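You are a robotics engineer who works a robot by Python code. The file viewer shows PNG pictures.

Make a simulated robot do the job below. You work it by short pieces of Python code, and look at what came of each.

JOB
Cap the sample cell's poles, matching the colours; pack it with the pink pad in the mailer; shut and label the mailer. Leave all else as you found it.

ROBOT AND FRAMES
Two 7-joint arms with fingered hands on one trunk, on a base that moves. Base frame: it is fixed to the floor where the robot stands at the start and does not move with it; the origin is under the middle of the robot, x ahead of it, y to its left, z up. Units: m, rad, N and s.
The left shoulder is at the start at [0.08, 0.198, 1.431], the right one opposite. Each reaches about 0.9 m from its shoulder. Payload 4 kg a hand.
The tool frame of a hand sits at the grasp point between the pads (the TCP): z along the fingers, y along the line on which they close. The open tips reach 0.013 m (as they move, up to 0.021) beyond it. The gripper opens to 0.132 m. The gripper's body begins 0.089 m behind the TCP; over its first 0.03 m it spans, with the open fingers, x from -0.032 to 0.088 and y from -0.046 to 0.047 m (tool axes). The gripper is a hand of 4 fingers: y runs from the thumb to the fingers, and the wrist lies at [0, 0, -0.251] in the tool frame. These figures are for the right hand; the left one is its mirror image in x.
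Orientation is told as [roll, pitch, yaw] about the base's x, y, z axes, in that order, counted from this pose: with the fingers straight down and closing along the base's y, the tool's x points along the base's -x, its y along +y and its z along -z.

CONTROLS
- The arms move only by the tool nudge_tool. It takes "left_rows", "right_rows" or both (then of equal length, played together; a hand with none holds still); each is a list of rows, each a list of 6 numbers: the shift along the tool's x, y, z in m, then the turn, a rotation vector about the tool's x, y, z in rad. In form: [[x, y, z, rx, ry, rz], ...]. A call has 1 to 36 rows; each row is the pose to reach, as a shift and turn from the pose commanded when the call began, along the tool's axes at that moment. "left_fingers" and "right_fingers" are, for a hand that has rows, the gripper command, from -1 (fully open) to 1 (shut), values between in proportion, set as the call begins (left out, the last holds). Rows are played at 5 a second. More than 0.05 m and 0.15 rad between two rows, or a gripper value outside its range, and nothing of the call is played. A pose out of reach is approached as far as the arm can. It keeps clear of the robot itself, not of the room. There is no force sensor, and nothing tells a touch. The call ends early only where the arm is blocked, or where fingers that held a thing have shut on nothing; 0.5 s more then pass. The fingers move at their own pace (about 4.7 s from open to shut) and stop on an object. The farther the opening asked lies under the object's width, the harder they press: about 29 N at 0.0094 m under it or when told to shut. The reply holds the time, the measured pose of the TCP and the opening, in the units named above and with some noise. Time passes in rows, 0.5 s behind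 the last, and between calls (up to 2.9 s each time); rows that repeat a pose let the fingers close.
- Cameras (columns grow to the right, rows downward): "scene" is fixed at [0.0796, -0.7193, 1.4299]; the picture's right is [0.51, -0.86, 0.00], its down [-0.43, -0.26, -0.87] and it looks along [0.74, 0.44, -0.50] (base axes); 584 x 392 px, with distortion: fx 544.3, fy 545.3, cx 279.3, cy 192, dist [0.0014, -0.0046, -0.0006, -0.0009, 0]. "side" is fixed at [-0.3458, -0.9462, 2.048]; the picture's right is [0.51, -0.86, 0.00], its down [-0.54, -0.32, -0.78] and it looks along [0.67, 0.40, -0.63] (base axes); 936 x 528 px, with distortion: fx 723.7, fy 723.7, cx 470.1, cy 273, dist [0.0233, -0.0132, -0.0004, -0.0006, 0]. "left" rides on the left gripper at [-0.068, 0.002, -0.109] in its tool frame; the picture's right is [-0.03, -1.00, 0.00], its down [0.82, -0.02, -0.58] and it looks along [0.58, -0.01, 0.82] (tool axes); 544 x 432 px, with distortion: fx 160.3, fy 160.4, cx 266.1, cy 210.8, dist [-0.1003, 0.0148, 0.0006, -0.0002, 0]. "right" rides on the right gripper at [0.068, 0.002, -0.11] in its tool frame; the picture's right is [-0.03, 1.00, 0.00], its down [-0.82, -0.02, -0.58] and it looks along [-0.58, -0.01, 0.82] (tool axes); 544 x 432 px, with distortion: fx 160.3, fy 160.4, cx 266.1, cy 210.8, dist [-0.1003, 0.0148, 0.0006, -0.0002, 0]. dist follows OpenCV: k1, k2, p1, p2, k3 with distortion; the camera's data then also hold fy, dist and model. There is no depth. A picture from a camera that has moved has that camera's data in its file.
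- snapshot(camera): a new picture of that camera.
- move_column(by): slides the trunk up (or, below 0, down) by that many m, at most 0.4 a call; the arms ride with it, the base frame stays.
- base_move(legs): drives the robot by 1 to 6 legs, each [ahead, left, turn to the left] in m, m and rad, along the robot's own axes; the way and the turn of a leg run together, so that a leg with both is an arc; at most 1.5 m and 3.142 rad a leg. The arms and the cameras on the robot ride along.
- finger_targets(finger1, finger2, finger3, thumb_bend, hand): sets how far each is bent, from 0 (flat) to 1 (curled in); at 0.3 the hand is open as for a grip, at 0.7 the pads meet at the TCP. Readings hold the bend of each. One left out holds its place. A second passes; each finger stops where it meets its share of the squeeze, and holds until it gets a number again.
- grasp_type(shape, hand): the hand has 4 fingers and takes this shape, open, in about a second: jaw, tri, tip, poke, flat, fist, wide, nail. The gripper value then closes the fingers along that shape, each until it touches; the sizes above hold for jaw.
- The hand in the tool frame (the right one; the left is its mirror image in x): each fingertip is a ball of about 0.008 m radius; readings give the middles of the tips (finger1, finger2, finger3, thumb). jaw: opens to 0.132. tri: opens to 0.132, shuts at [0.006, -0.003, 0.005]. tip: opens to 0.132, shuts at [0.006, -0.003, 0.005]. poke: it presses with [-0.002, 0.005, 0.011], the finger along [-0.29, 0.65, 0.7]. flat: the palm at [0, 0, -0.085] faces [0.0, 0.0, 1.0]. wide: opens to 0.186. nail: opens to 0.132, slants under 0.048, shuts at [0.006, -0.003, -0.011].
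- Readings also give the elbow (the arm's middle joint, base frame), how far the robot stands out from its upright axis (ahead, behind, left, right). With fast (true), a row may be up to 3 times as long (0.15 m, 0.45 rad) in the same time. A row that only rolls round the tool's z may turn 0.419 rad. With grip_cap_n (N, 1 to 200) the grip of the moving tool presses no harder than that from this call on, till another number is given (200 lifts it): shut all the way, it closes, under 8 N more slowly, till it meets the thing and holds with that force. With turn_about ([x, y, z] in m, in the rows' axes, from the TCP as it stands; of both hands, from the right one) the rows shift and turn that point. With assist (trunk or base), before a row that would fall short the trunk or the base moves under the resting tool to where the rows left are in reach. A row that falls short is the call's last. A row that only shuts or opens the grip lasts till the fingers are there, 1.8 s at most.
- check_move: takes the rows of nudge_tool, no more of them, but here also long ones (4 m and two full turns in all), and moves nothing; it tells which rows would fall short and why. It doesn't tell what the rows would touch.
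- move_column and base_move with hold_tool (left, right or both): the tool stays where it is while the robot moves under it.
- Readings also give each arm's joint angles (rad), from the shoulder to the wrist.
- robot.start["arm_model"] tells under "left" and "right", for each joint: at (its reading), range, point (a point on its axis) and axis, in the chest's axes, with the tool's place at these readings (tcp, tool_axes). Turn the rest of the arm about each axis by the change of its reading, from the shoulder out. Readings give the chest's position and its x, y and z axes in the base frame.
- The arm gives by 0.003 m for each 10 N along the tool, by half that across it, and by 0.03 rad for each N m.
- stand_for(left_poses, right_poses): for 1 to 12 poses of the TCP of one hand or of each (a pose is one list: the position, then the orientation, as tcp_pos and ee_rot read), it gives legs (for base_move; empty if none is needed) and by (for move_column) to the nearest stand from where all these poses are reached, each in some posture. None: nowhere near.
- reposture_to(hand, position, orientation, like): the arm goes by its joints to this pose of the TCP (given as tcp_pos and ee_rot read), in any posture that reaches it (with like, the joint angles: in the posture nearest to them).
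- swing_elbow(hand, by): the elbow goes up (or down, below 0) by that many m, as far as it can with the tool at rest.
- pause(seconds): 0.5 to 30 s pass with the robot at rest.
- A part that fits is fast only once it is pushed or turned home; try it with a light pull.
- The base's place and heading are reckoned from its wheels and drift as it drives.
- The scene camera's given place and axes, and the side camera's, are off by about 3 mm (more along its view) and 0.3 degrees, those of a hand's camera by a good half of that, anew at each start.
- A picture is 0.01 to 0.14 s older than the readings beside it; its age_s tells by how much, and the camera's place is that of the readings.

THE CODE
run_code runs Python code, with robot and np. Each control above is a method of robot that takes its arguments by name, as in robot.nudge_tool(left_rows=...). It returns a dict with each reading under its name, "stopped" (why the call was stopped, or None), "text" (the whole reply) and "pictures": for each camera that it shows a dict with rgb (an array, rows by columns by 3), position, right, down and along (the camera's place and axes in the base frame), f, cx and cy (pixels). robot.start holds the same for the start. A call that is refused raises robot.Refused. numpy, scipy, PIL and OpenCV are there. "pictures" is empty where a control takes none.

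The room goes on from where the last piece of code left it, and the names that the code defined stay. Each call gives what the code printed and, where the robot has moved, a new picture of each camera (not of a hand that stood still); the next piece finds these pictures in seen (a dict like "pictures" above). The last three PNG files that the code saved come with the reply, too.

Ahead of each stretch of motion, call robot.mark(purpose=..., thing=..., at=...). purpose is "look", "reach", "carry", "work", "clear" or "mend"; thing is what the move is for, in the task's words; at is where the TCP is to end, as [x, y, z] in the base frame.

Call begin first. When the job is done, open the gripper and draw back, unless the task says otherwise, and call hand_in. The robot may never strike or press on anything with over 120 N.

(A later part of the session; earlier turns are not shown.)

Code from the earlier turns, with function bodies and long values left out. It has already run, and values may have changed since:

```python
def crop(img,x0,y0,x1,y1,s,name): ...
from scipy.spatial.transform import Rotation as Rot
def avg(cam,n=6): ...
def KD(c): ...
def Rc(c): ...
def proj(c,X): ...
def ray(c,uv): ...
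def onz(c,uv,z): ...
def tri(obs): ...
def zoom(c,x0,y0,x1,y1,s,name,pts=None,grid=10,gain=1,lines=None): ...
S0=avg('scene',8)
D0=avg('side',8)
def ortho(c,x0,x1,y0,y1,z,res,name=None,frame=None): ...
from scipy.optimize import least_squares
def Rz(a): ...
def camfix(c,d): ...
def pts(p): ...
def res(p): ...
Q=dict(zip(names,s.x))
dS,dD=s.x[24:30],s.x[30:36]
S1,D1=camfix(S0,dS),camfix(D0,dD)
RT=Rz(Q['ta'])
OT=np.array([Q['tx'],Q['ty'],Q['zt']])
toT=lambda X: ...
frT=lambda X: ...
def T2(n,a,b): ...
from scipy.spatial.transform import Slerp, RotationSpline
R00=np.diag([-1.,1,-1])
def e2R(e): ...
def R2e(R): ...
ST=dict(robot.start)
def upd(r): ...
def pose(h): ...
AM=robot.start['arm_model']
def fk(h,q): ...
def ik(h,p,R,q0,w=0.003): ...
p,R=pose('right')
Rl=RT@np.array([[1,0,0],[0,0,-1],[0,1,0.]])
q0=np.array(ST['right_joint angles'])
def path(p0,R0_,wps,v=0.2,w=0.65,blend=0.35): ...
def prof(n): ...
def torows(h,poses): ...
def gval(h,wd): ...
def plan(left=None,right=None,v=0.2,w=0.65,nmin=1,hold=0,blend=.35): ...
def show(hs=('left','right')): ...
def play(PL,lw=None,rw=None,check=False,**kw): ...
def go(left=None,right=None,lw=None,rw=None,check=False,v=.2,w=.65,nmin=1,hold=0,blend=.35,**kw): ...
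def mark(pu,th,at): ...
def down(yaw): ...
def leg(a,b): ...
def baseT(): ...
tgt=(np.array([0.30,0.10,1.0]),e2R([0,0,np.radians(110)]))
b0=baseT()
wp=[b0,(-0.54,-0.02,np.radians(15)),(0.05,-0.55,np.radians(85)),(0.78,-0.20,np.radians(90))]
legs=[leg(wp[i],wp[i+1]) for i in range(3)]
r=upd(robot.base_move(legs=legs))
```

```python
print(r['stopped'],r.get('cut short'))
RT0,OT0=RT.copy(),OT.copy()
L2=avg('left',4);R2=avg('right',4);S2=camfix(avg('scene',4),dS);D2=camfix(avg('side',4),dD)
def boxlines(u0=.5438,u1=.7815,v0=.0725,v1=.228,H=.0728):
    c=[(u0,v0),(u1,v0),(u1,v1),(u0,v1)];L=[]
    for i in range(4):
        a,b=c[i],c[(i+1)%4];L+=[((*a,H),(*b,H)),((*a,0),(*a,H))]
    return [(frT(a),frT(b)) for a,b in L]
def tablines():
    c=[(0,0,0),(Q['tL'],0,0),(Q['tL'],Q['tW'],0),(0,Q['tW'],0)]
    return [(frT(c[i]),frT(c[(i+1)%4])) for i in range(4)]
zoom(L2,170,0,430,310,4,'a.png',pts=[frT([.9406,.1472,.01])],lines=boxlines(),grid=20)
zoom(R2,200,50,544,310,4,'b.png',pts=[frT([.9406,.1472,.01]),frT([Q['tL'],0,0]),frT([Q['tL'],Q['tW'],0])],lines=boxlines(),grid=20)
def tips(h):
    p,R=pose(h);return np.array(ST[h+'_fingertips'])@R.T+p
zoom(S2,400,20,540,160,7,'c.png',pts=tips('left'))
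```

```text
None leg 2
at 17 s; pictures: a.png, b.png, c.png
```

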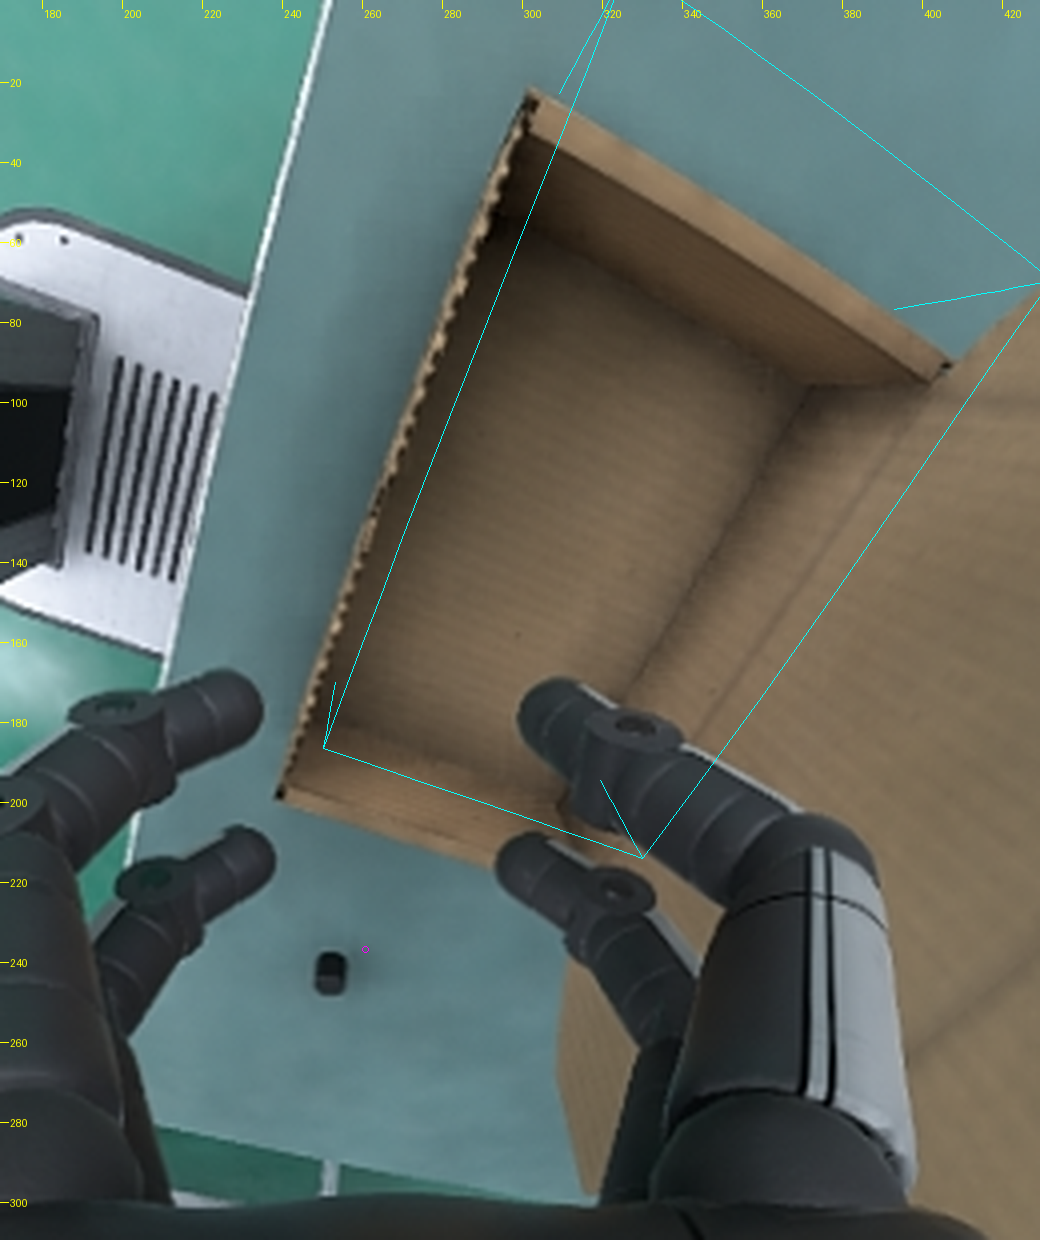

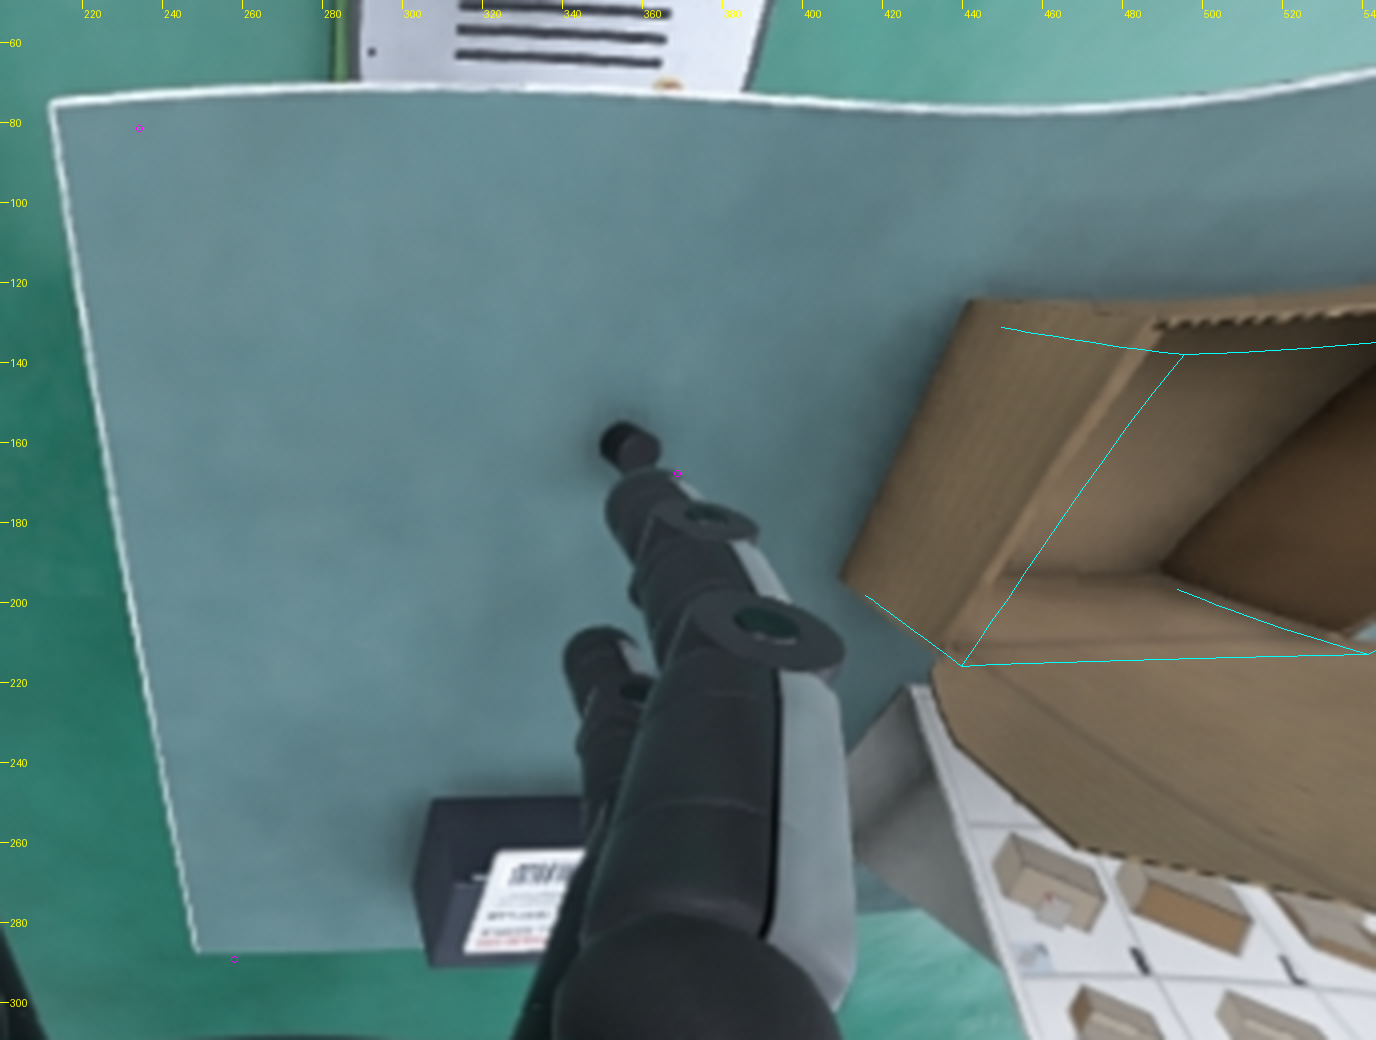

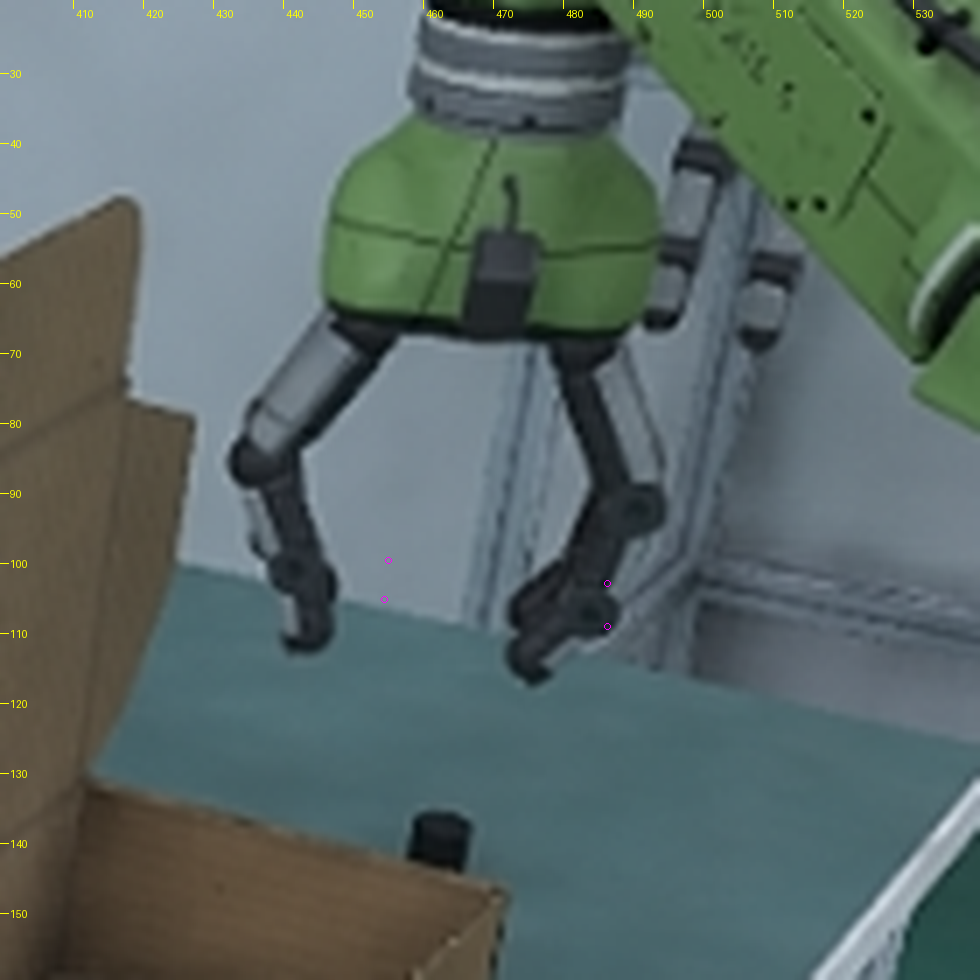

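```python
def camT(c,R,O):
    c=dict(c);c['position']=(np.array(c['position'])-O)@R
    for k in ('right','down','along'): c[k]=np.array(c[k])@R
    return c
def reloc(obs,x0=(0,0,0)):
    global RT,OT
    ctr=np.array([.7,.1,0])
    def fr(p):
        R=RT0@Rz(p[2]);return R,OT0+RT0@(ctr+[p[0],p[1],0])-R@ctr
    def f(p):
        R,O=fr(p);return np.concatenate([proj(camT(c,R,O),X)[0]-uv for c,X,uv in obs])
    s=least_squares(f,x0);RT,OT=fr(s.x);print('reloc',s.x,s.fun.round(1).reshape(-1,2).tolist())
u0,u1,v0,v1,H=.5438,.7815,.0725,.228,.0728
reloc([(L2,(u0,v0,H),(301.3,21)),(L2,(u1,v0,H),(237.8,199.3)),(L2,(u0,v1,H),(408,90.5)),
 (R2,(u1,v0,0),(441.8,124)),(R2,(u1,v1,0),(409,194.3)),(R2,(u1,v0,H),(486.5,129)),(R2,(Q['tL'],0,0),(211.5,74.6)),(R2,(Q['tL'],Q['tW'],0),(248.3,287.6))])
print(baseT());show()
L2t,R2t=camT(L2,RT,OT),camT(R2,RT,OT)
S1t,D1t=camT(S1,RT0,OT0),camT(D1,RT0,OT0)
print(tri([(L2t,(252,242.8)),(R2t,(357,161.3))]),tri([(L2t,(252,242.8)),(R2t,(357,161.3)),(D1t,(639.9,212.7))]))
for n,uv,z in [('in top FL',(301,32.5),H),('in top BL',(402,95.3),H),('in bot BL',(371.5,96),.003),('in bot FL',(294.5,56),.003)]: print(n,onz(L2t,uv,z))
for n,uv,z in [('disp FR bot',(307.3,249),0),('disp FR top',(303,270.3),.068),('disp BR top',(306.7,291.3),.068),('label FR',(323.7,262.3),.069),('label BR',(315.5,287.7),.069)]: print(n,onz(R2t,uv,z))
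zoom(L2,235,228,270,258,25,'a.png',grid=5)
zoom(D0,530,188,556,212,30,'b.png',grid=5)
zoom(S0,340,118,366,142,30,'c.png',grid=5)
```

```text
reloc [ 0.0299 -0.0133  0.0003] [[-0.2, 0.1], [-0.1, -0.5], [-0.5, -0.5], [-1.5, -0.6], [-1.3, -0.6], [-2.4, -0.1], [3.1, -1.2], [1.8, -0.0]]
[ 0.795  -0.2097  1.5622]
left T [0.6953 0.0924 0.1993] rpyT [  -0.1   -0.  -160.2] w 0.0491 q [-0.414, -0.688, 0.834, 1.92, 1.827, 2.88, -0.548]
right T [1.1176 0.1152 0.2019] rpyT [-0.1  0.1 89.6] w 0.1321 q [0.469, -0.7, 1.065, 1.651, 1.981, 2.714, -0.059]
(array([0.9403, 0.1464, 0.0101]), [array([0.1, 0. ]), array([ 0. , -0.1])]) (array([0.9401, 0.1466, 0.0098]), [array([ 0.2, -0.1]), array([-0. , -0.1]), array([ 0.1, -0.1])])
in top FL [0.5524 0.0767 0.0728]
in top BL [0.5517 0.2255 0.0728]
in bot BL [0.553  0.2238 0.003 ]
in bot FL [0.5577 0.0831 0.003 ]
disp FR bot [1.0078 0.4066 0.    ]
disp FR top [1.0322 0.4106 0.068 ]
disp BR top [1.0083 0.5218 0.068 ]
label FR [0.9841 0.3787 0.069 ]
label BR [0.9849 0.5006 0.069 ]
at 17 s; pictures: a.png, b.png, c.png
```

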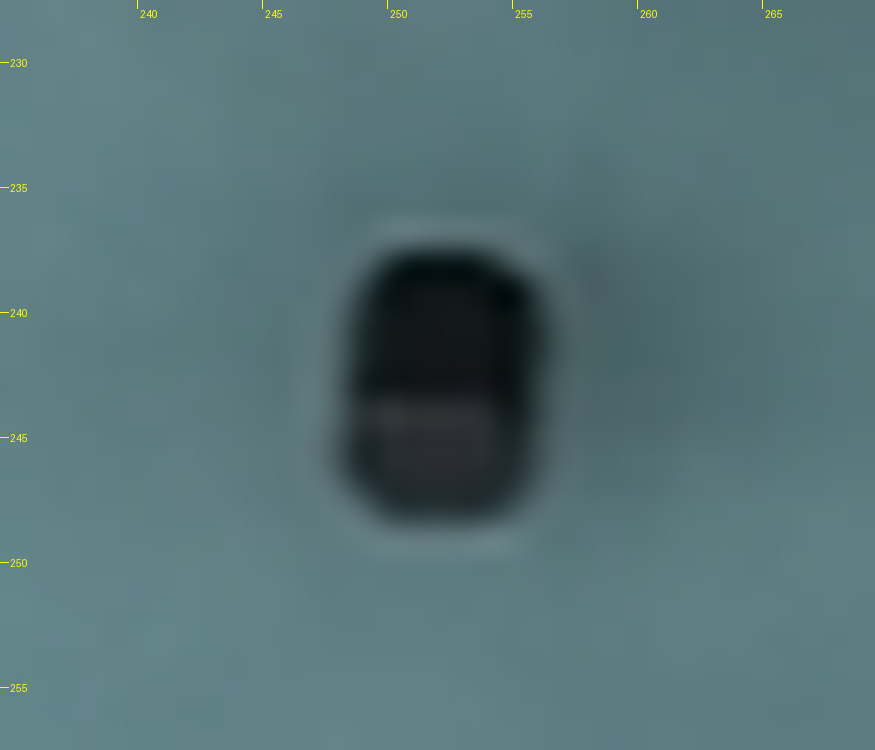

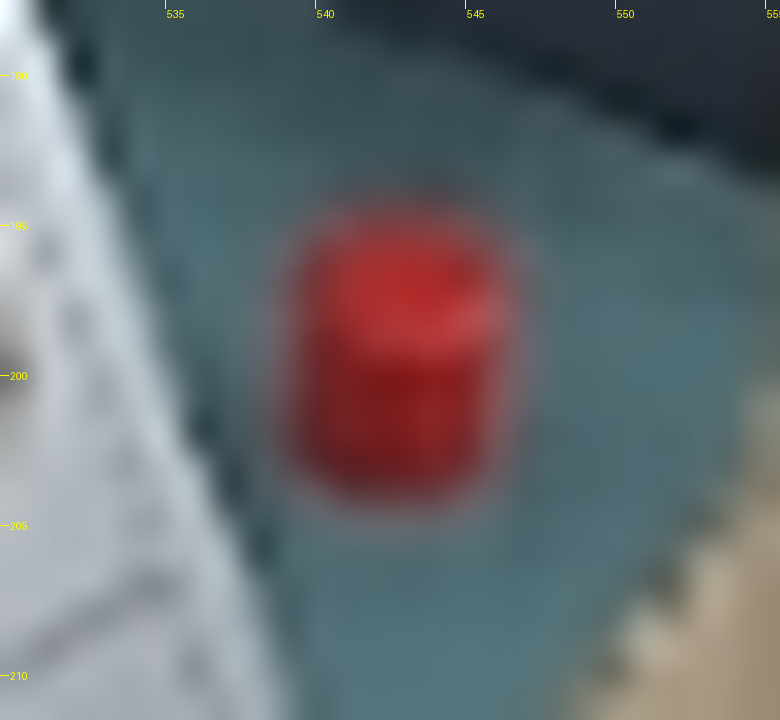

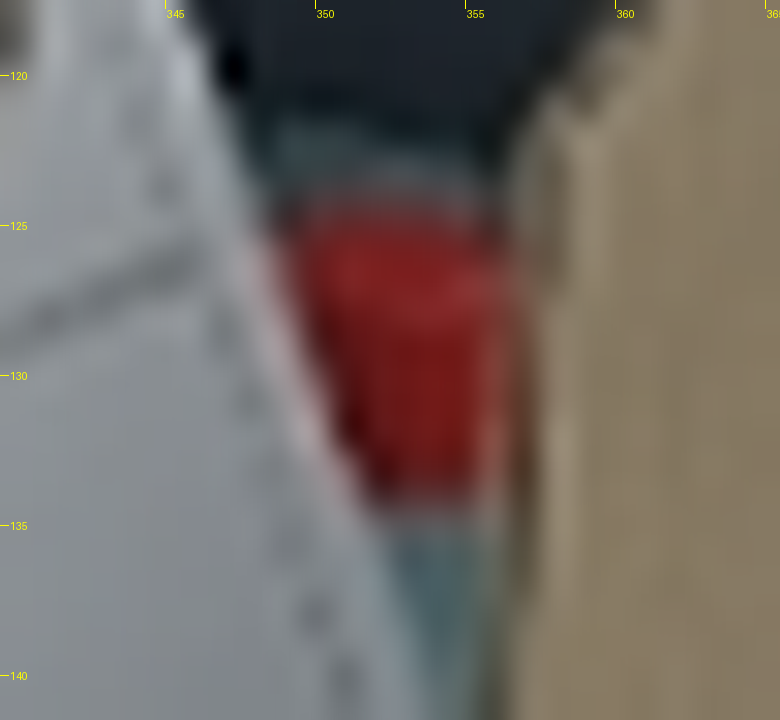

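```python
# from here on all in table coordinates
def pose(h): return toT(ST[h+'_tcp_pos']),RT.T@e2R(ST[h+'_ee_rot'])
def show(hs=('left','right')):
    for h in hs:
        p,R=pose(h);print(h,p,'z',R[:,2].round(3),'y',R[:,1].round(3),'pinch',p+R@PIN[h],'w',ST[h+'_gripper_width'],'q',ST[h+'_joint angles'])
def mark(pu,th,at): robot.mark(purpose=pu,thing=th,at=[round(float(x),4) for x in frT(at)])
PIN={'left':np.array([-.018,0,.005]),'right':np.array([.018,0,.005])}
dH={'left':np.zeros(6),'right':np.zeros(6)}
def pic(cam,n=4):
    c=avg(cam,n)
    if cam=='scene': return camT(camfix(c,dS),RT0,OT0)
    if cam=='side': return camT(camfix(c,dD),RT0,OT0)
    c=camT(camfix(c,dH[cam]),RT,OT);c['pose']=pose(cam);c['tips']=np.array(ST[cam+'_fingertips']);return c
def ori(h,az,tilt,camfar=False):
    a,t=np.radians([az,tilt]);d=np.array([np.cos(a),np.sin(a),0]);z=np.sin(t)*d-np.cos(t)*np.array([0,0,1.])
    x=np.cos(t)*d+np.sin(t)*np.array([0,0,1.])
    if (h=='right')!=camfar: x=-x
    return np.array([x,np.cross(z,x),z]).T
def at(h,X,R,off=None): return np.array(X,float)-R@(PIN[h] if off is None else np.array(off)),R
Rl=ori('left',35,15)
t1=at('left',[.9403,.1464,.05],Rl)
wps=[at('left',[.915,.13,.14],Rl),t1]
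go(left=wps,check=True,blend=.5)
mark('reach','black cap',t1[0])
r=go(left=wps,blend=.5)
```

```text
11 every row is in reach
left fingertips at the last pose, as now bent (base frame): [[1.526, -0.505, 0.85], [1.556, -0.489, 0.86], [1.524, -0.431, 0.86], [1.494, -0.447, 0.85]]
t 19.8 rows 11 stopped None
left [0.957  0.1556 0.0594] z [ 0.212  0.147 -0.966] y [ 0.574 -0.819  0.002] pinch [0.9438 0.1463 0.0499] w 0.0491 q [-0.885, 0.077, 0.131, 1.482, 2.639, 1.712, 0.981]
at 20 s; pictures: scene, left, side
```

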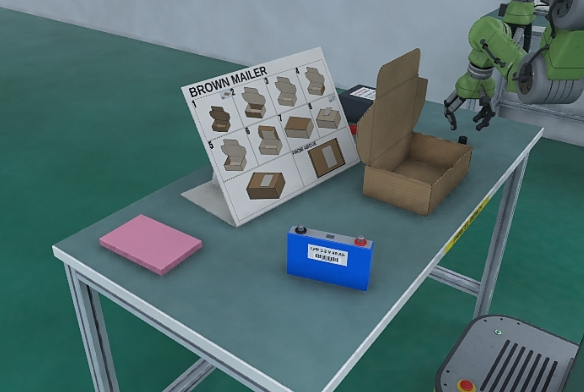

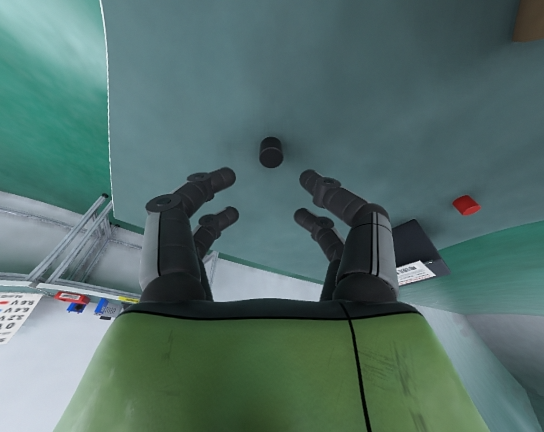

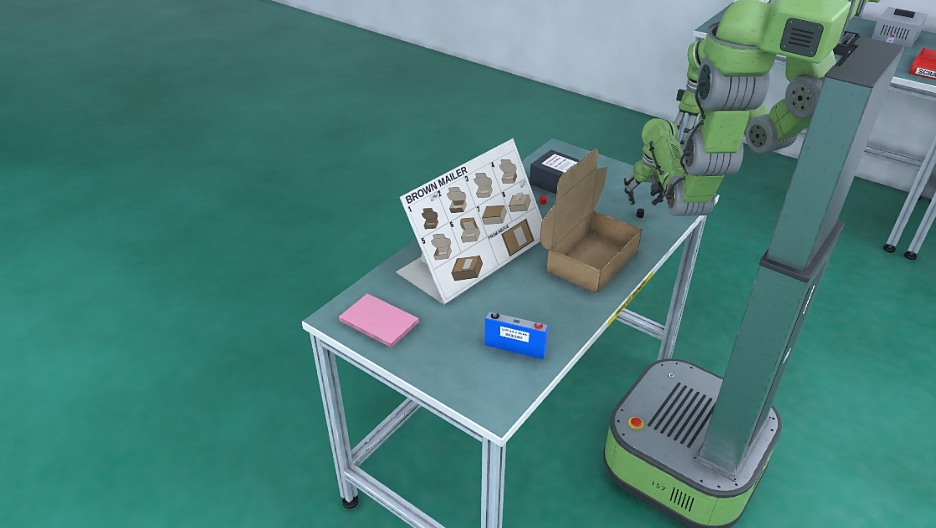

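```python
def mount(h,r_):
    c=r_['pictures'][h];p=np.array(r_[h+'_tcp_pos']);R=e2R(r_[h+'_ee_rot']);return R.T@(c['position']-p),Rc(c)@R
MT={h:mount(h,robot.start) for h in ('left','right')};print(MT)
if r['pictures']: print(mount('left',r))
def fresh(h,c):
    R=Rc(c).T@MT[h][1];p=c['position']-R@MT[h][0]
    ST[h+'_tcp_pos']=p;ST[h+'_ee_rot']=R2e(R)
def pic(cam,n=4):
    c=avg(cam,n)
    if cam=='scene': return camT(camfix(c,dS),RT0,OT0)
    if cam=='side': return camT(camfix(c,dD),RT0,OT0)
    fresh(cam,c)
    c=camT(camfix(c,dH[cam]),RT,OT);c['pose']=pose(cam);c['tips']=np.array(ST[cam+'_fingertips']);return c
for i in range(3): print(robot.snapshot(camera='left')['pictures']['left']['position'])
L3=pic('left');show(['left'])
def circ(C,r,n=16,ax=None):
    a=np.linspace(0,2*np.pi,n+1);R=np.eye(3) if ax is None else Rot.align_vectors([ax],[[0,0,1]])[0].as_matrix()
    p=np.array(C)+r*np.c_[np.cos(a),np.sin(a),0*a]@R.T;return list(zip(p[:-1],p[1:]))
def tipcirc(c):
    p,R=c['pose'];L=[]
    for t in c['tips']:
        X=p+R@t;d=X-c['position'];L+=circ(X,.008,ax=d/np.linalg.norm(d))
    return L
zoom(L3,205,125,335,235,9,'a.png',lines=circ([.9403,.1464,0],.011)+circ([.9403,.1464,.021],.011)+tipcirc(L3),gain=1.8)
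zoom(L3,380,180,500,300,8,'b.png',lines=circ([.826,.421,0],.011)+circ([.826,.421,.021],.011))
```

```text
{'left': (array([-0.0686,  0.0004, -0.1093]), array([[-0.0265, -0.9996,  0.0013],
       [ 0.8155, -0.0223, -0.5783],
       [ 0.5782, -0.0142,  0.8158]])), 'right': (array([ 0.069 ,  0.0006, -0.108 ]), array([[-0.0247,  0.9997, -0.002 ],
       [-0.8151, -0.0213, -0.5789],
       [-0.5788, -0.0127,  0.8154]]))}
[ 1.4442 -0.5161  0.9485]
[ 1.4442 -0.5161  0.9485]
[ 1.4442 -0.5161  0.9485]
left [0.9573 0.1533 0.0606] z [ 0.213  0.145 -0.966] y [ 0.573 -0.82   0.003] pinch [0.9441 0.1441 0.0511] w 0.0491 q [-0.885, 0.077, 0.131, 1.482, 2.639, 1.712, 0.981]
at 20 s; pictures: a.png, b.png
```

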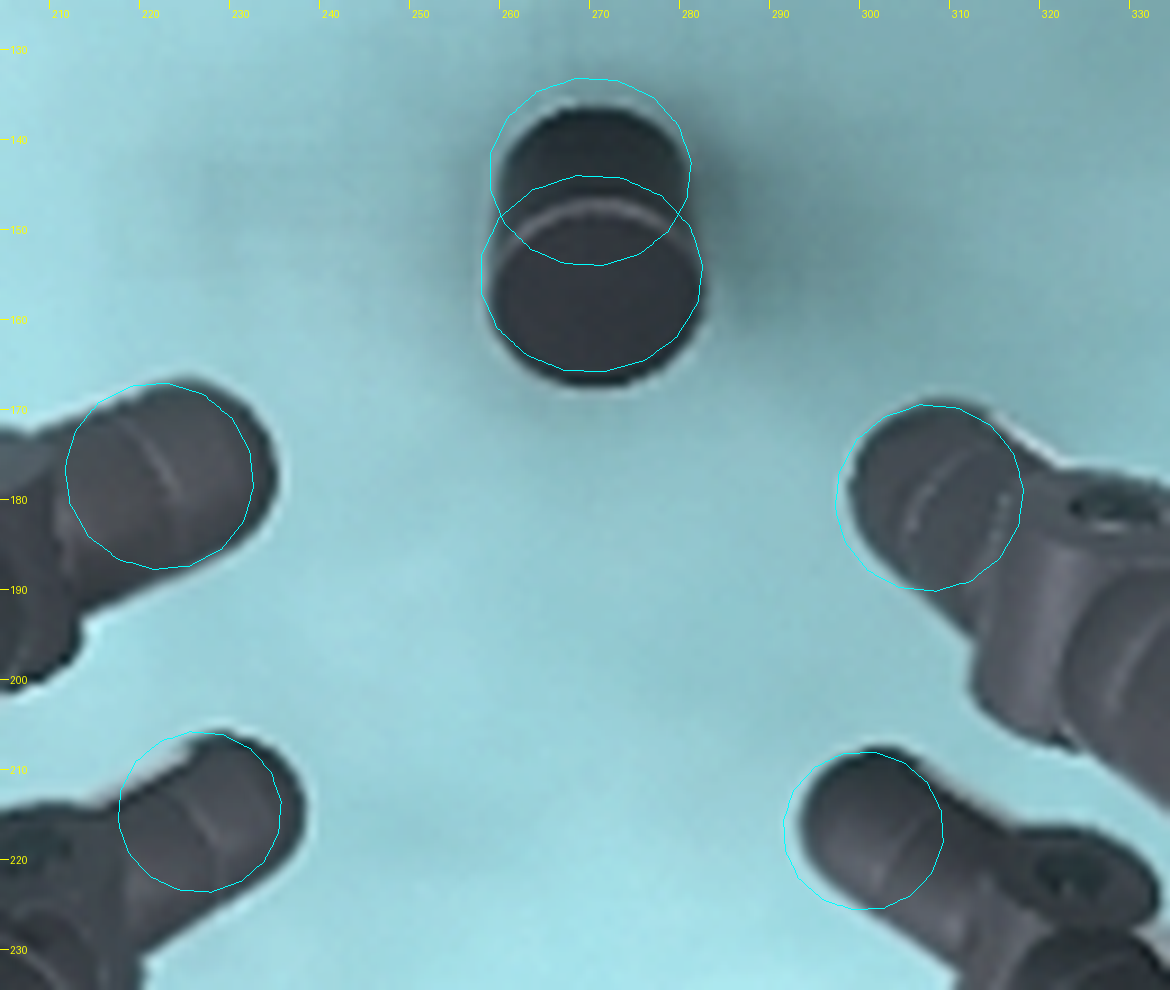

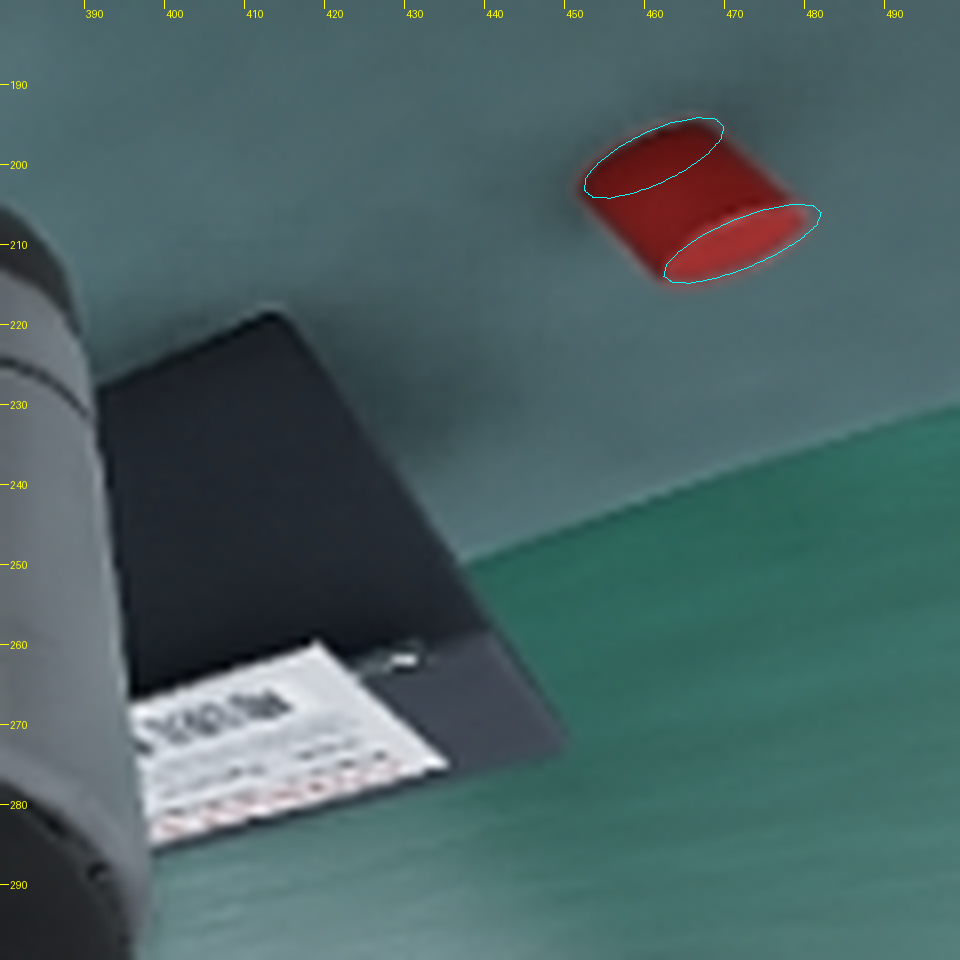

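```python
Ml=np.array([[-0.0256,-0.9997,0.0016],[0.8153,-0.0218,-0.5786],[0.5785,-0.0135,0.8156]]);u_,s_,v_=np.linalg.svd(Ml);Ml=u_@v_
MT={'left':(np.array([-.068,.002,-.1093]),Ml),'right':(np.array([.068,.002,-.1097]),np.diag([-1,1,1.])@Ml@np.diag([-1,1,1.]))}
_play=play
def play(PL,lw=None,rw=None,check=False,**kw):
    for h in PL: fresh(h,robot.snapshot(camera=h)['pictures'][h])
    a={h+'_rows':torows(h,PL[h]) for h in PL}
    if check:
        r=robot.check_move(**a);print(len(list(a.values())[0]),'\n'.join(l for l in r['text'].split('\n') if 'fingertips' not in l));return r
    if lw is not None:a['left_fingers']=gval('left',lw)
    if rw is not None:a['right_fingers']=gval('right',rw)
    r=upd(robot.nudge_tool(**a,**kw));print('t',r.get('time'),'rows',len(list(PL.values())[0]),'stopped',r['stopped'],{k:v for k,v in r.items() if k not in robot.start and 'allow a turn' not in k})
    for h in PL:
        fresh(h,robot.snapshot(camera=h)['pictures'][h]);p,R=pose(h)
        print('  err mm',((p-PL[h][-1][0])*1e3).round(1),'deg',np.degrees(Rot.from_matrix(R@PL[h][-1][1].T).as_rotvec()).round(1),'tips',ST[h+'_fingertips'])
    show(PL.keys());return r
L3=pic('left');show(['left'])
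cb=onz(L3,(270.8,156.9),.020);print(cb)
zoom(L3,205,125,335,235,9,'a.png',lines=circ([*cb[:2],0],.0105)+circ(cb,.0105)+tipcirc(L3),gain=1.8)
t=at('left',[*cb[:2],.0125],Rl)
mark('reach','black cap',t[0])
r=go(left=[t],v=.08,lw=.034)
L4=pic('left')
zoom(L4,205,125,335,235,9,'b.png',lines=circ([*cb[:2],0],.0105)+circ(cb,.0105)+tipcirc(L4),gain=1.8)
```

```text
left [0.9558 0.1544 0.0603] z [ 0.212  0.145 -0.966] y [ 0.574 -0.819  0.003] pinch [0.9427 0.1451 0.0509] w 0.0491 q [-0.885, 0.077, 0.131, 1.482, 2.639, 1.712, 0.981]
[0.9416 0.1481 0.02  ]
t 21.8 rows 5 stopped None {}
  err mm [-3.2  1.  -0.2] deg [-0.1 -0.  -0.1] tips [[-0.0184, 0.0255, 0.0037], [0.0182, 0.0249, 0.0048], [0.0183, -0.0254, 0.0046], [-0.0179, -0.0249, 0.0042]]
left [0.9516 0.1583 0.0217] z [ 0.213  0.146 -0.966] y [ 0.572 -0.82   0.002] pinch [0.9384 0.149  0.0123] w 0.0335 q [-0.873, 0.11, 0.07, 1.388, 2.709, 1.553, 1.03]
at 22 s; pictures: scene, left, side, a.png, b.png
```

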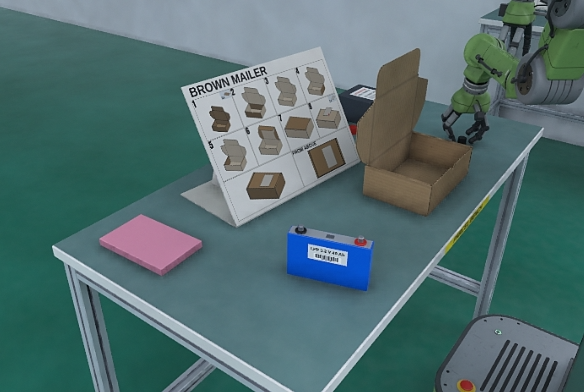

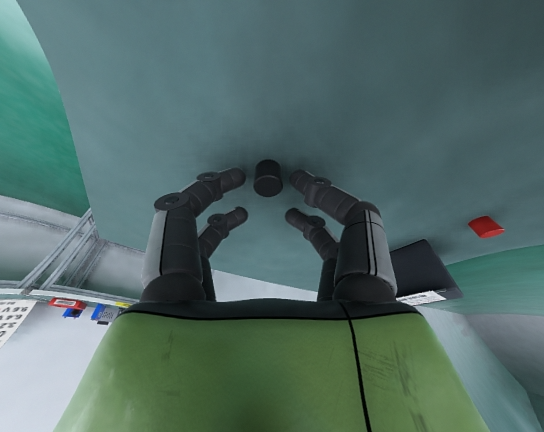

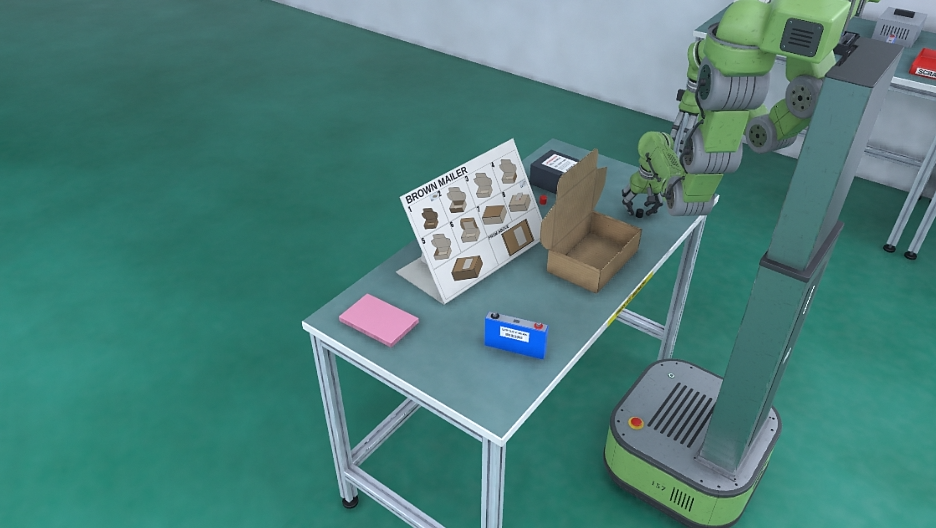

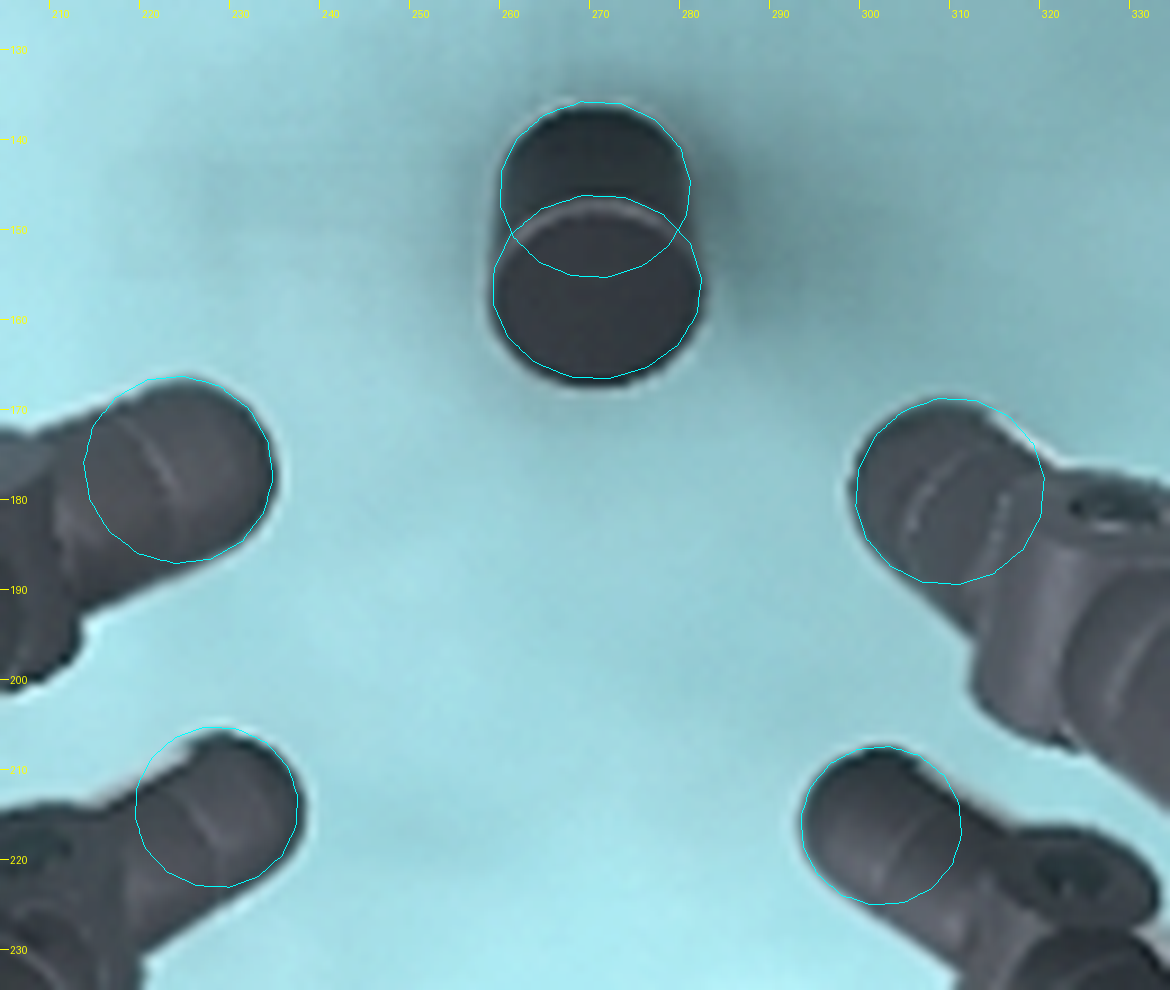

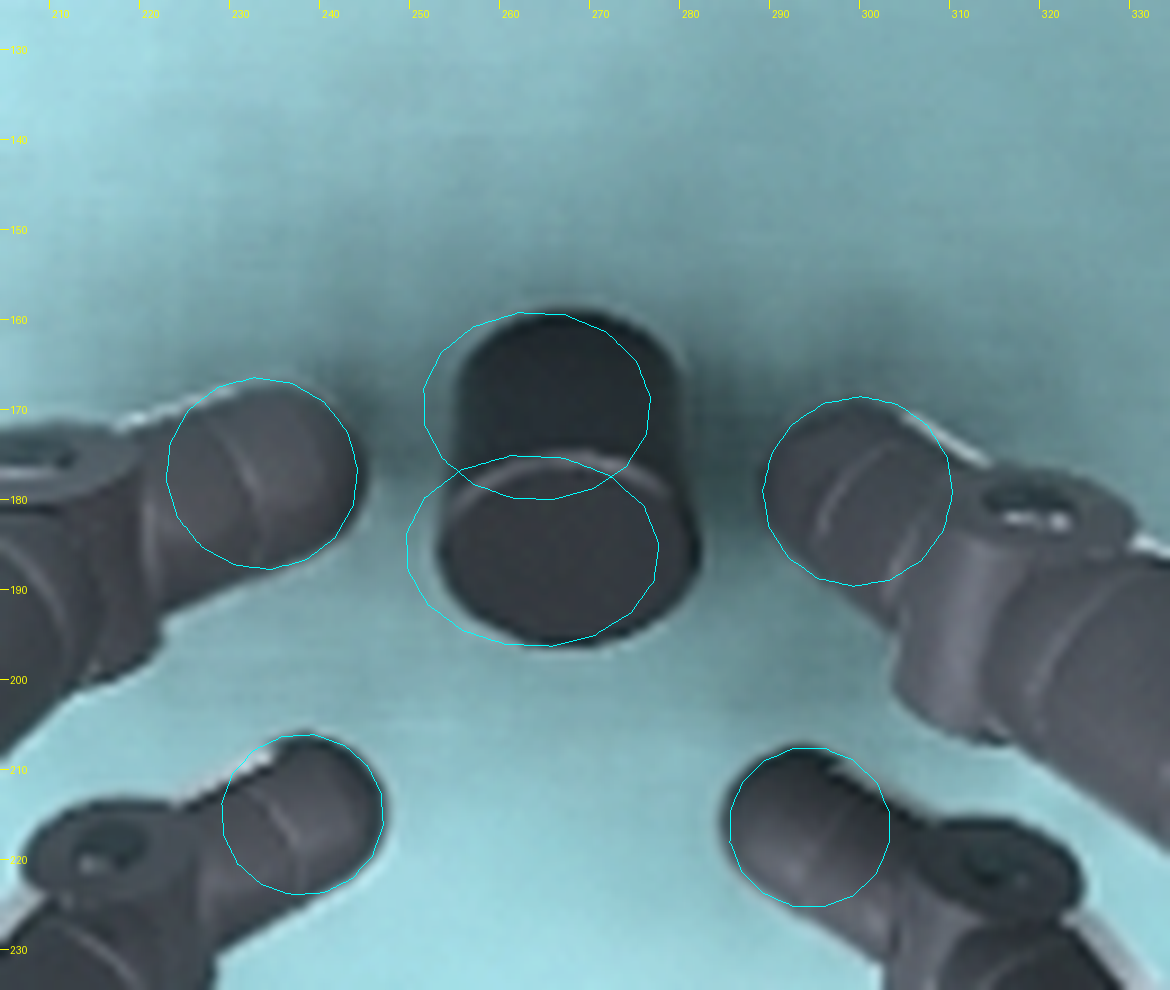

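```python
def meas(h):
    c=robot.snapshot(camera=h)['pictures'][h];R=Rc(c).T@MT[h][1];return toT(c['position']-R@MT[h][0]),RT.T@R
CMD={h:meas(h) for h in ('left','right')}
CMD['left']=(CMD['left'][0]+[.0016,-.0005,0],Rl)
def pose(h): return CMD[h][0].copy(),CMD[h][1].copy()
def camat(c,h,ps):
    c=dict(c);p,R=ps;c['position']=p+R@MT[h][0];c['right'],c['down'],c['along']=MT[h][1]@R.T;c=camfix(c,dH[h]);c['pose']=ps;return c
def pic(cam,n=4,m=False):
    c=avg(cam,n)
    if cam=='scene': return camT(camfix(c,dS),RT0,OT0)
    if cam=='side': return camT(camfix(c,dD),RT0,OT0)
    c=camat(c,cam,meas(cam) if m else pose(cam));c['tips']=np.array(ST[cam+'_fingertips']);return c
ERR={'left':[],'right':[]}
def play(PL,lw=None,rw=None,check=False,**kw):
    a={h+'_rows':torows(h,PL[h]) for h in PL}
    if check:
        r=robot.check_move(**a);print(len(list(a.values())[0]),'\n'.join(l for l in r['text'].split('\n') if 'fingertips' not in l));return 'every row is in reach' in r['text']
    if lw is not None:a['left_fingers']=gval('left',lw)
    if rw is not None:a['right_fingers']=gval('right',rw)
    r=upd(robot.nudge_tool(**a,**kw));print('t',r.get('time'),'rows',len(list(PL.values())[0]),'stopped',r['stopped'],{k:v for k,v in r.items() if k not in robot.start and 'allow a turn' not in k})
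    for h in PL:
        CMD[h]=PL[h][-1];p,R=meas(h);ERR[h].append(p-CMD[h][0])
        print('  err mm',((p-CMD[h][0])*1e3).round(1),((toT(ST[h+'_tcp_pos'])-CMD[h][0])*1e3).round(1),'deg',np.degrees(Rot.from_matrix(R@CMD[h][1].T).as_rotvec()).round(1),'tips',ST[h+'_fingertips'])
    show(PL.keys());return r
mark('reach','black cap',pose('left')[0])
r=go(left=[pose('left')],lw=0,grip_cap_n=15)
L5=pic('left')
zoom(L5,205,125,335,235,9,'b.png',lines=tipcirc(L5),gain=1.8)
```

```text
t 23.9 rows 1 stopped None {}
  err mm [-1.5  0.6  0.1] [-0.7 -0.  -1.2] deg [-0.1 -0.1 -0.1] tips [[-0.0176, 0.0162, 0.0038], [0.0181, 0.0045, 0.0053], [0.0185, -0.0056, 0.0041], [-0.0179, -0.0152, 0.0042]]
left [0.9532 0.1578 0.0217] z [ 0.212  0.148 -0.966] y [ 0.574 -0.819  0.   ] pinch [0.94   0.1485 0.0123] w 0.0126 q [-0.873, 0.11, 0.07, 1.388, 2.709, 1.553, 1.03]
at 24 s; pictures: scene, left, side, b.png
```

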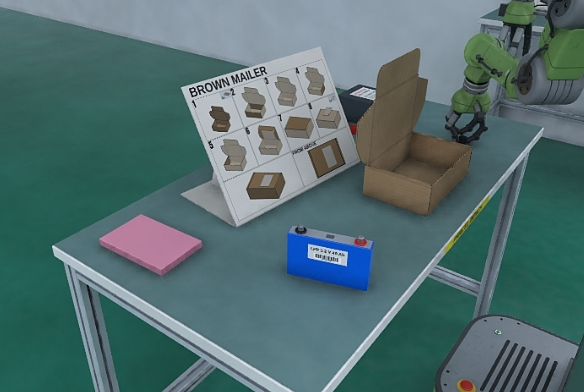

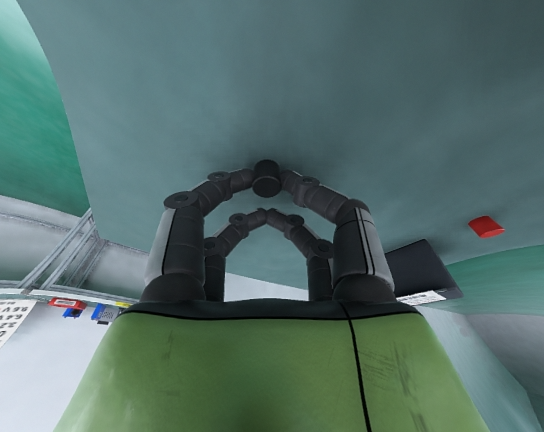

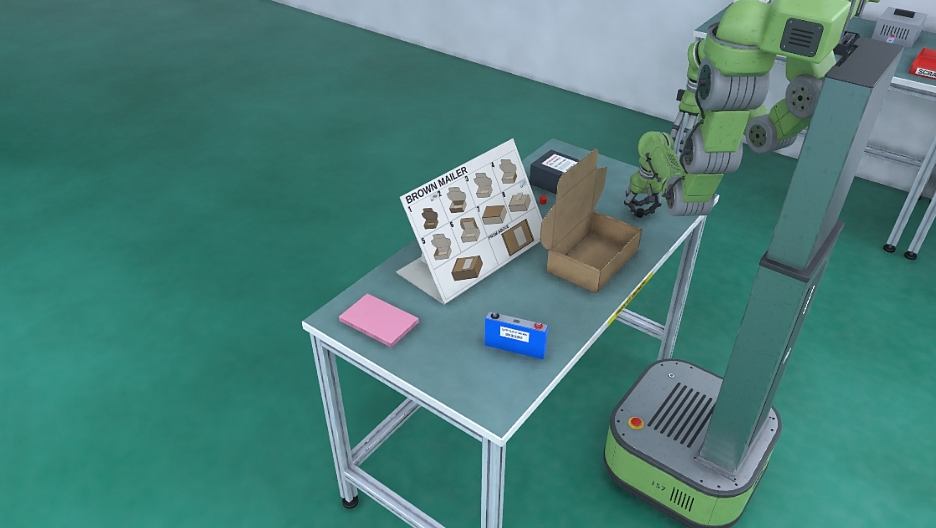

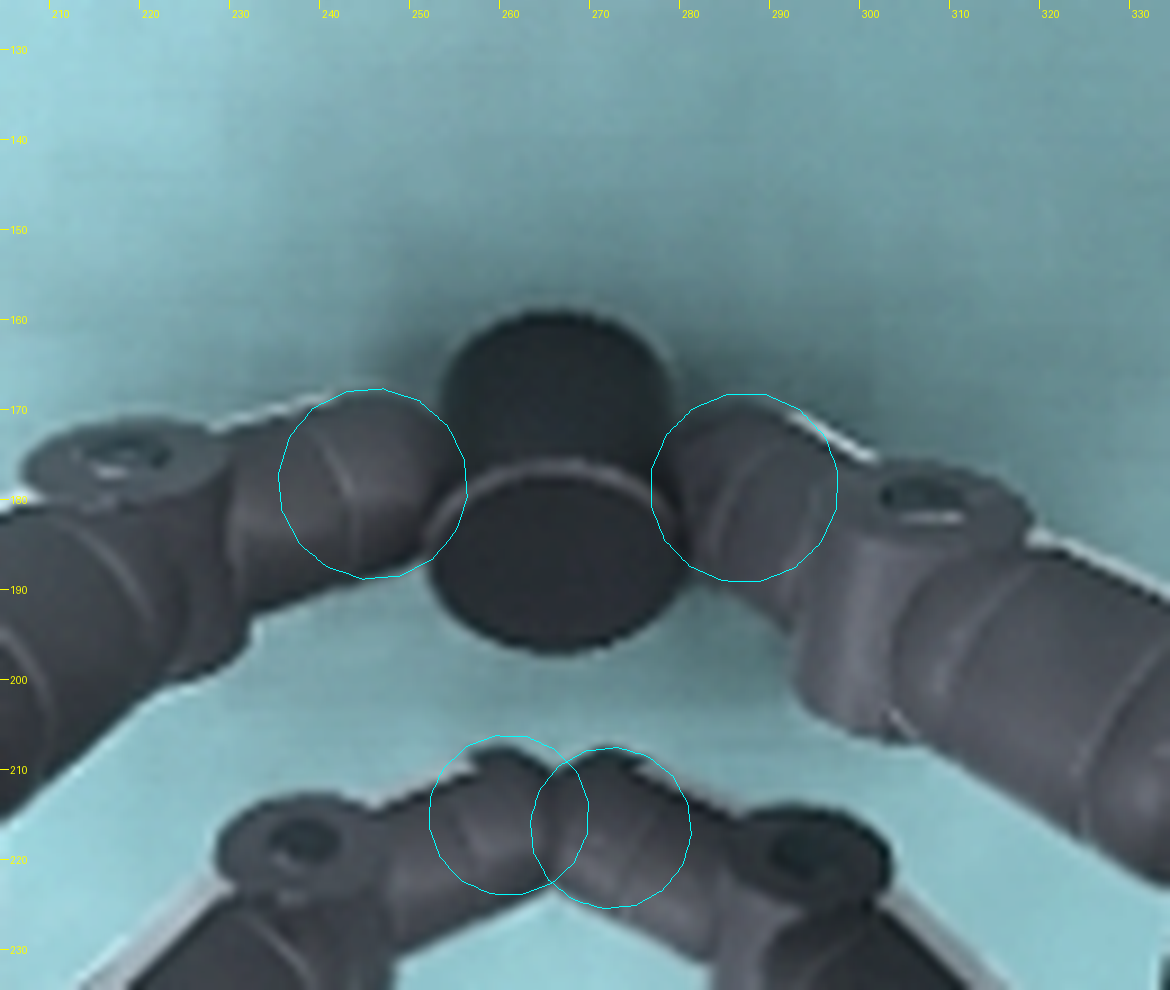

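```python
L4=camat(L4,'left',pose('left'))
print('FL bot',onz(L3,(413.5,217.7),0))
print('BL top',tri([(L3,(450.5,272.7)),(D1t,(530.3,163.8)),(S1t,(338,95.7))]))
print('BR top',tri([(R2t,(306.7,291.3)),(D1t,(550.7,149)),(S1t,(358.5,83.8))]))
print('lab BL',tri([(L3,(435.8,275.3)),(D1t,(541,163)),(S1t,(349,93.7))]))
print('lab BR',tri([(R2t,(315.5,287.7)),(D1t,(554.3,153.3)),(S1t,(363.3,86.3))]))
print('red',tri([(L3,(465.7,204.5)),(D1t,(542.8,199.4)),(S1t,(352.8,129.2))]))
print([onz(D1t,uv,0) for uv in [(529,183),(556,193.5)]])
print([onz(L3,uv,.07) for uv in [(441,258),(419,259.5)]])
zoom(L4,380,200,520,310,8,'b.png')
p,R=pose('left')
for n,uv in [('j2',(178,196)),('j3',(218,175)),('j2',(352,204)),('j3',(309,180))]:
    o,d=ray(L5,uv);o=R.T@(o-p);d=R.T@d;print(n,o+d*(-.028-o[0])/d[0])
zoom(L5,130,150,410,320,4,'a.png',gain=1.8)
zoom(L4,130,150,410,320,4,'c.png',gain=1.8)
```

```text
FL bot [0.8918 0.4082 0.    ]
BL top (array([0.8931, 0.515 , 0.0702]), [array([-0.5, -1.6]), array([0.1, 0.2]), array([-0.1, -1.2])])
BR top (array([1.0102, 0.5132, 0.0718]), [array([-0. , -0.2]), array([-0.1,  0.1]), array([ 0. , -0.2])])
lab BL (array([0.9129, 0.4888, 0.0742]), [array([-0.2, -1. ]), array([-0.1, -0.1]), array([ 0.2, -0.5])])
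lab BR (array([0.9889, 0.4857, 0.0756]), [array([ 0. , -0.4]), array([ 0.1, -0.1]), array([-0.3, -0.3])])
red (array([0.8261, 0.421 , 0.0092]), [array([-0.2, -0.5]), array([ 0.1, -0. ]), array([-0.2, -0.2])])
[array([0.8925, 0.5157, 0.    ]), array([0.8917, 0.4131, 0.    ])]
[array([0.8905, 0.4143, 0.07  ]), array([0.913 , 0.3868, 0.07  ])]
j2 [-0.028   0.0452 -0.0418]
j3 [-0.028   0.0315 -0.0151]
j2 [-0.028  -0.0407 -0.0456]
j3 [-0.028  -0.0251 -0.0194]
at 24 s; pictures: b.png, a.png, c.png
```

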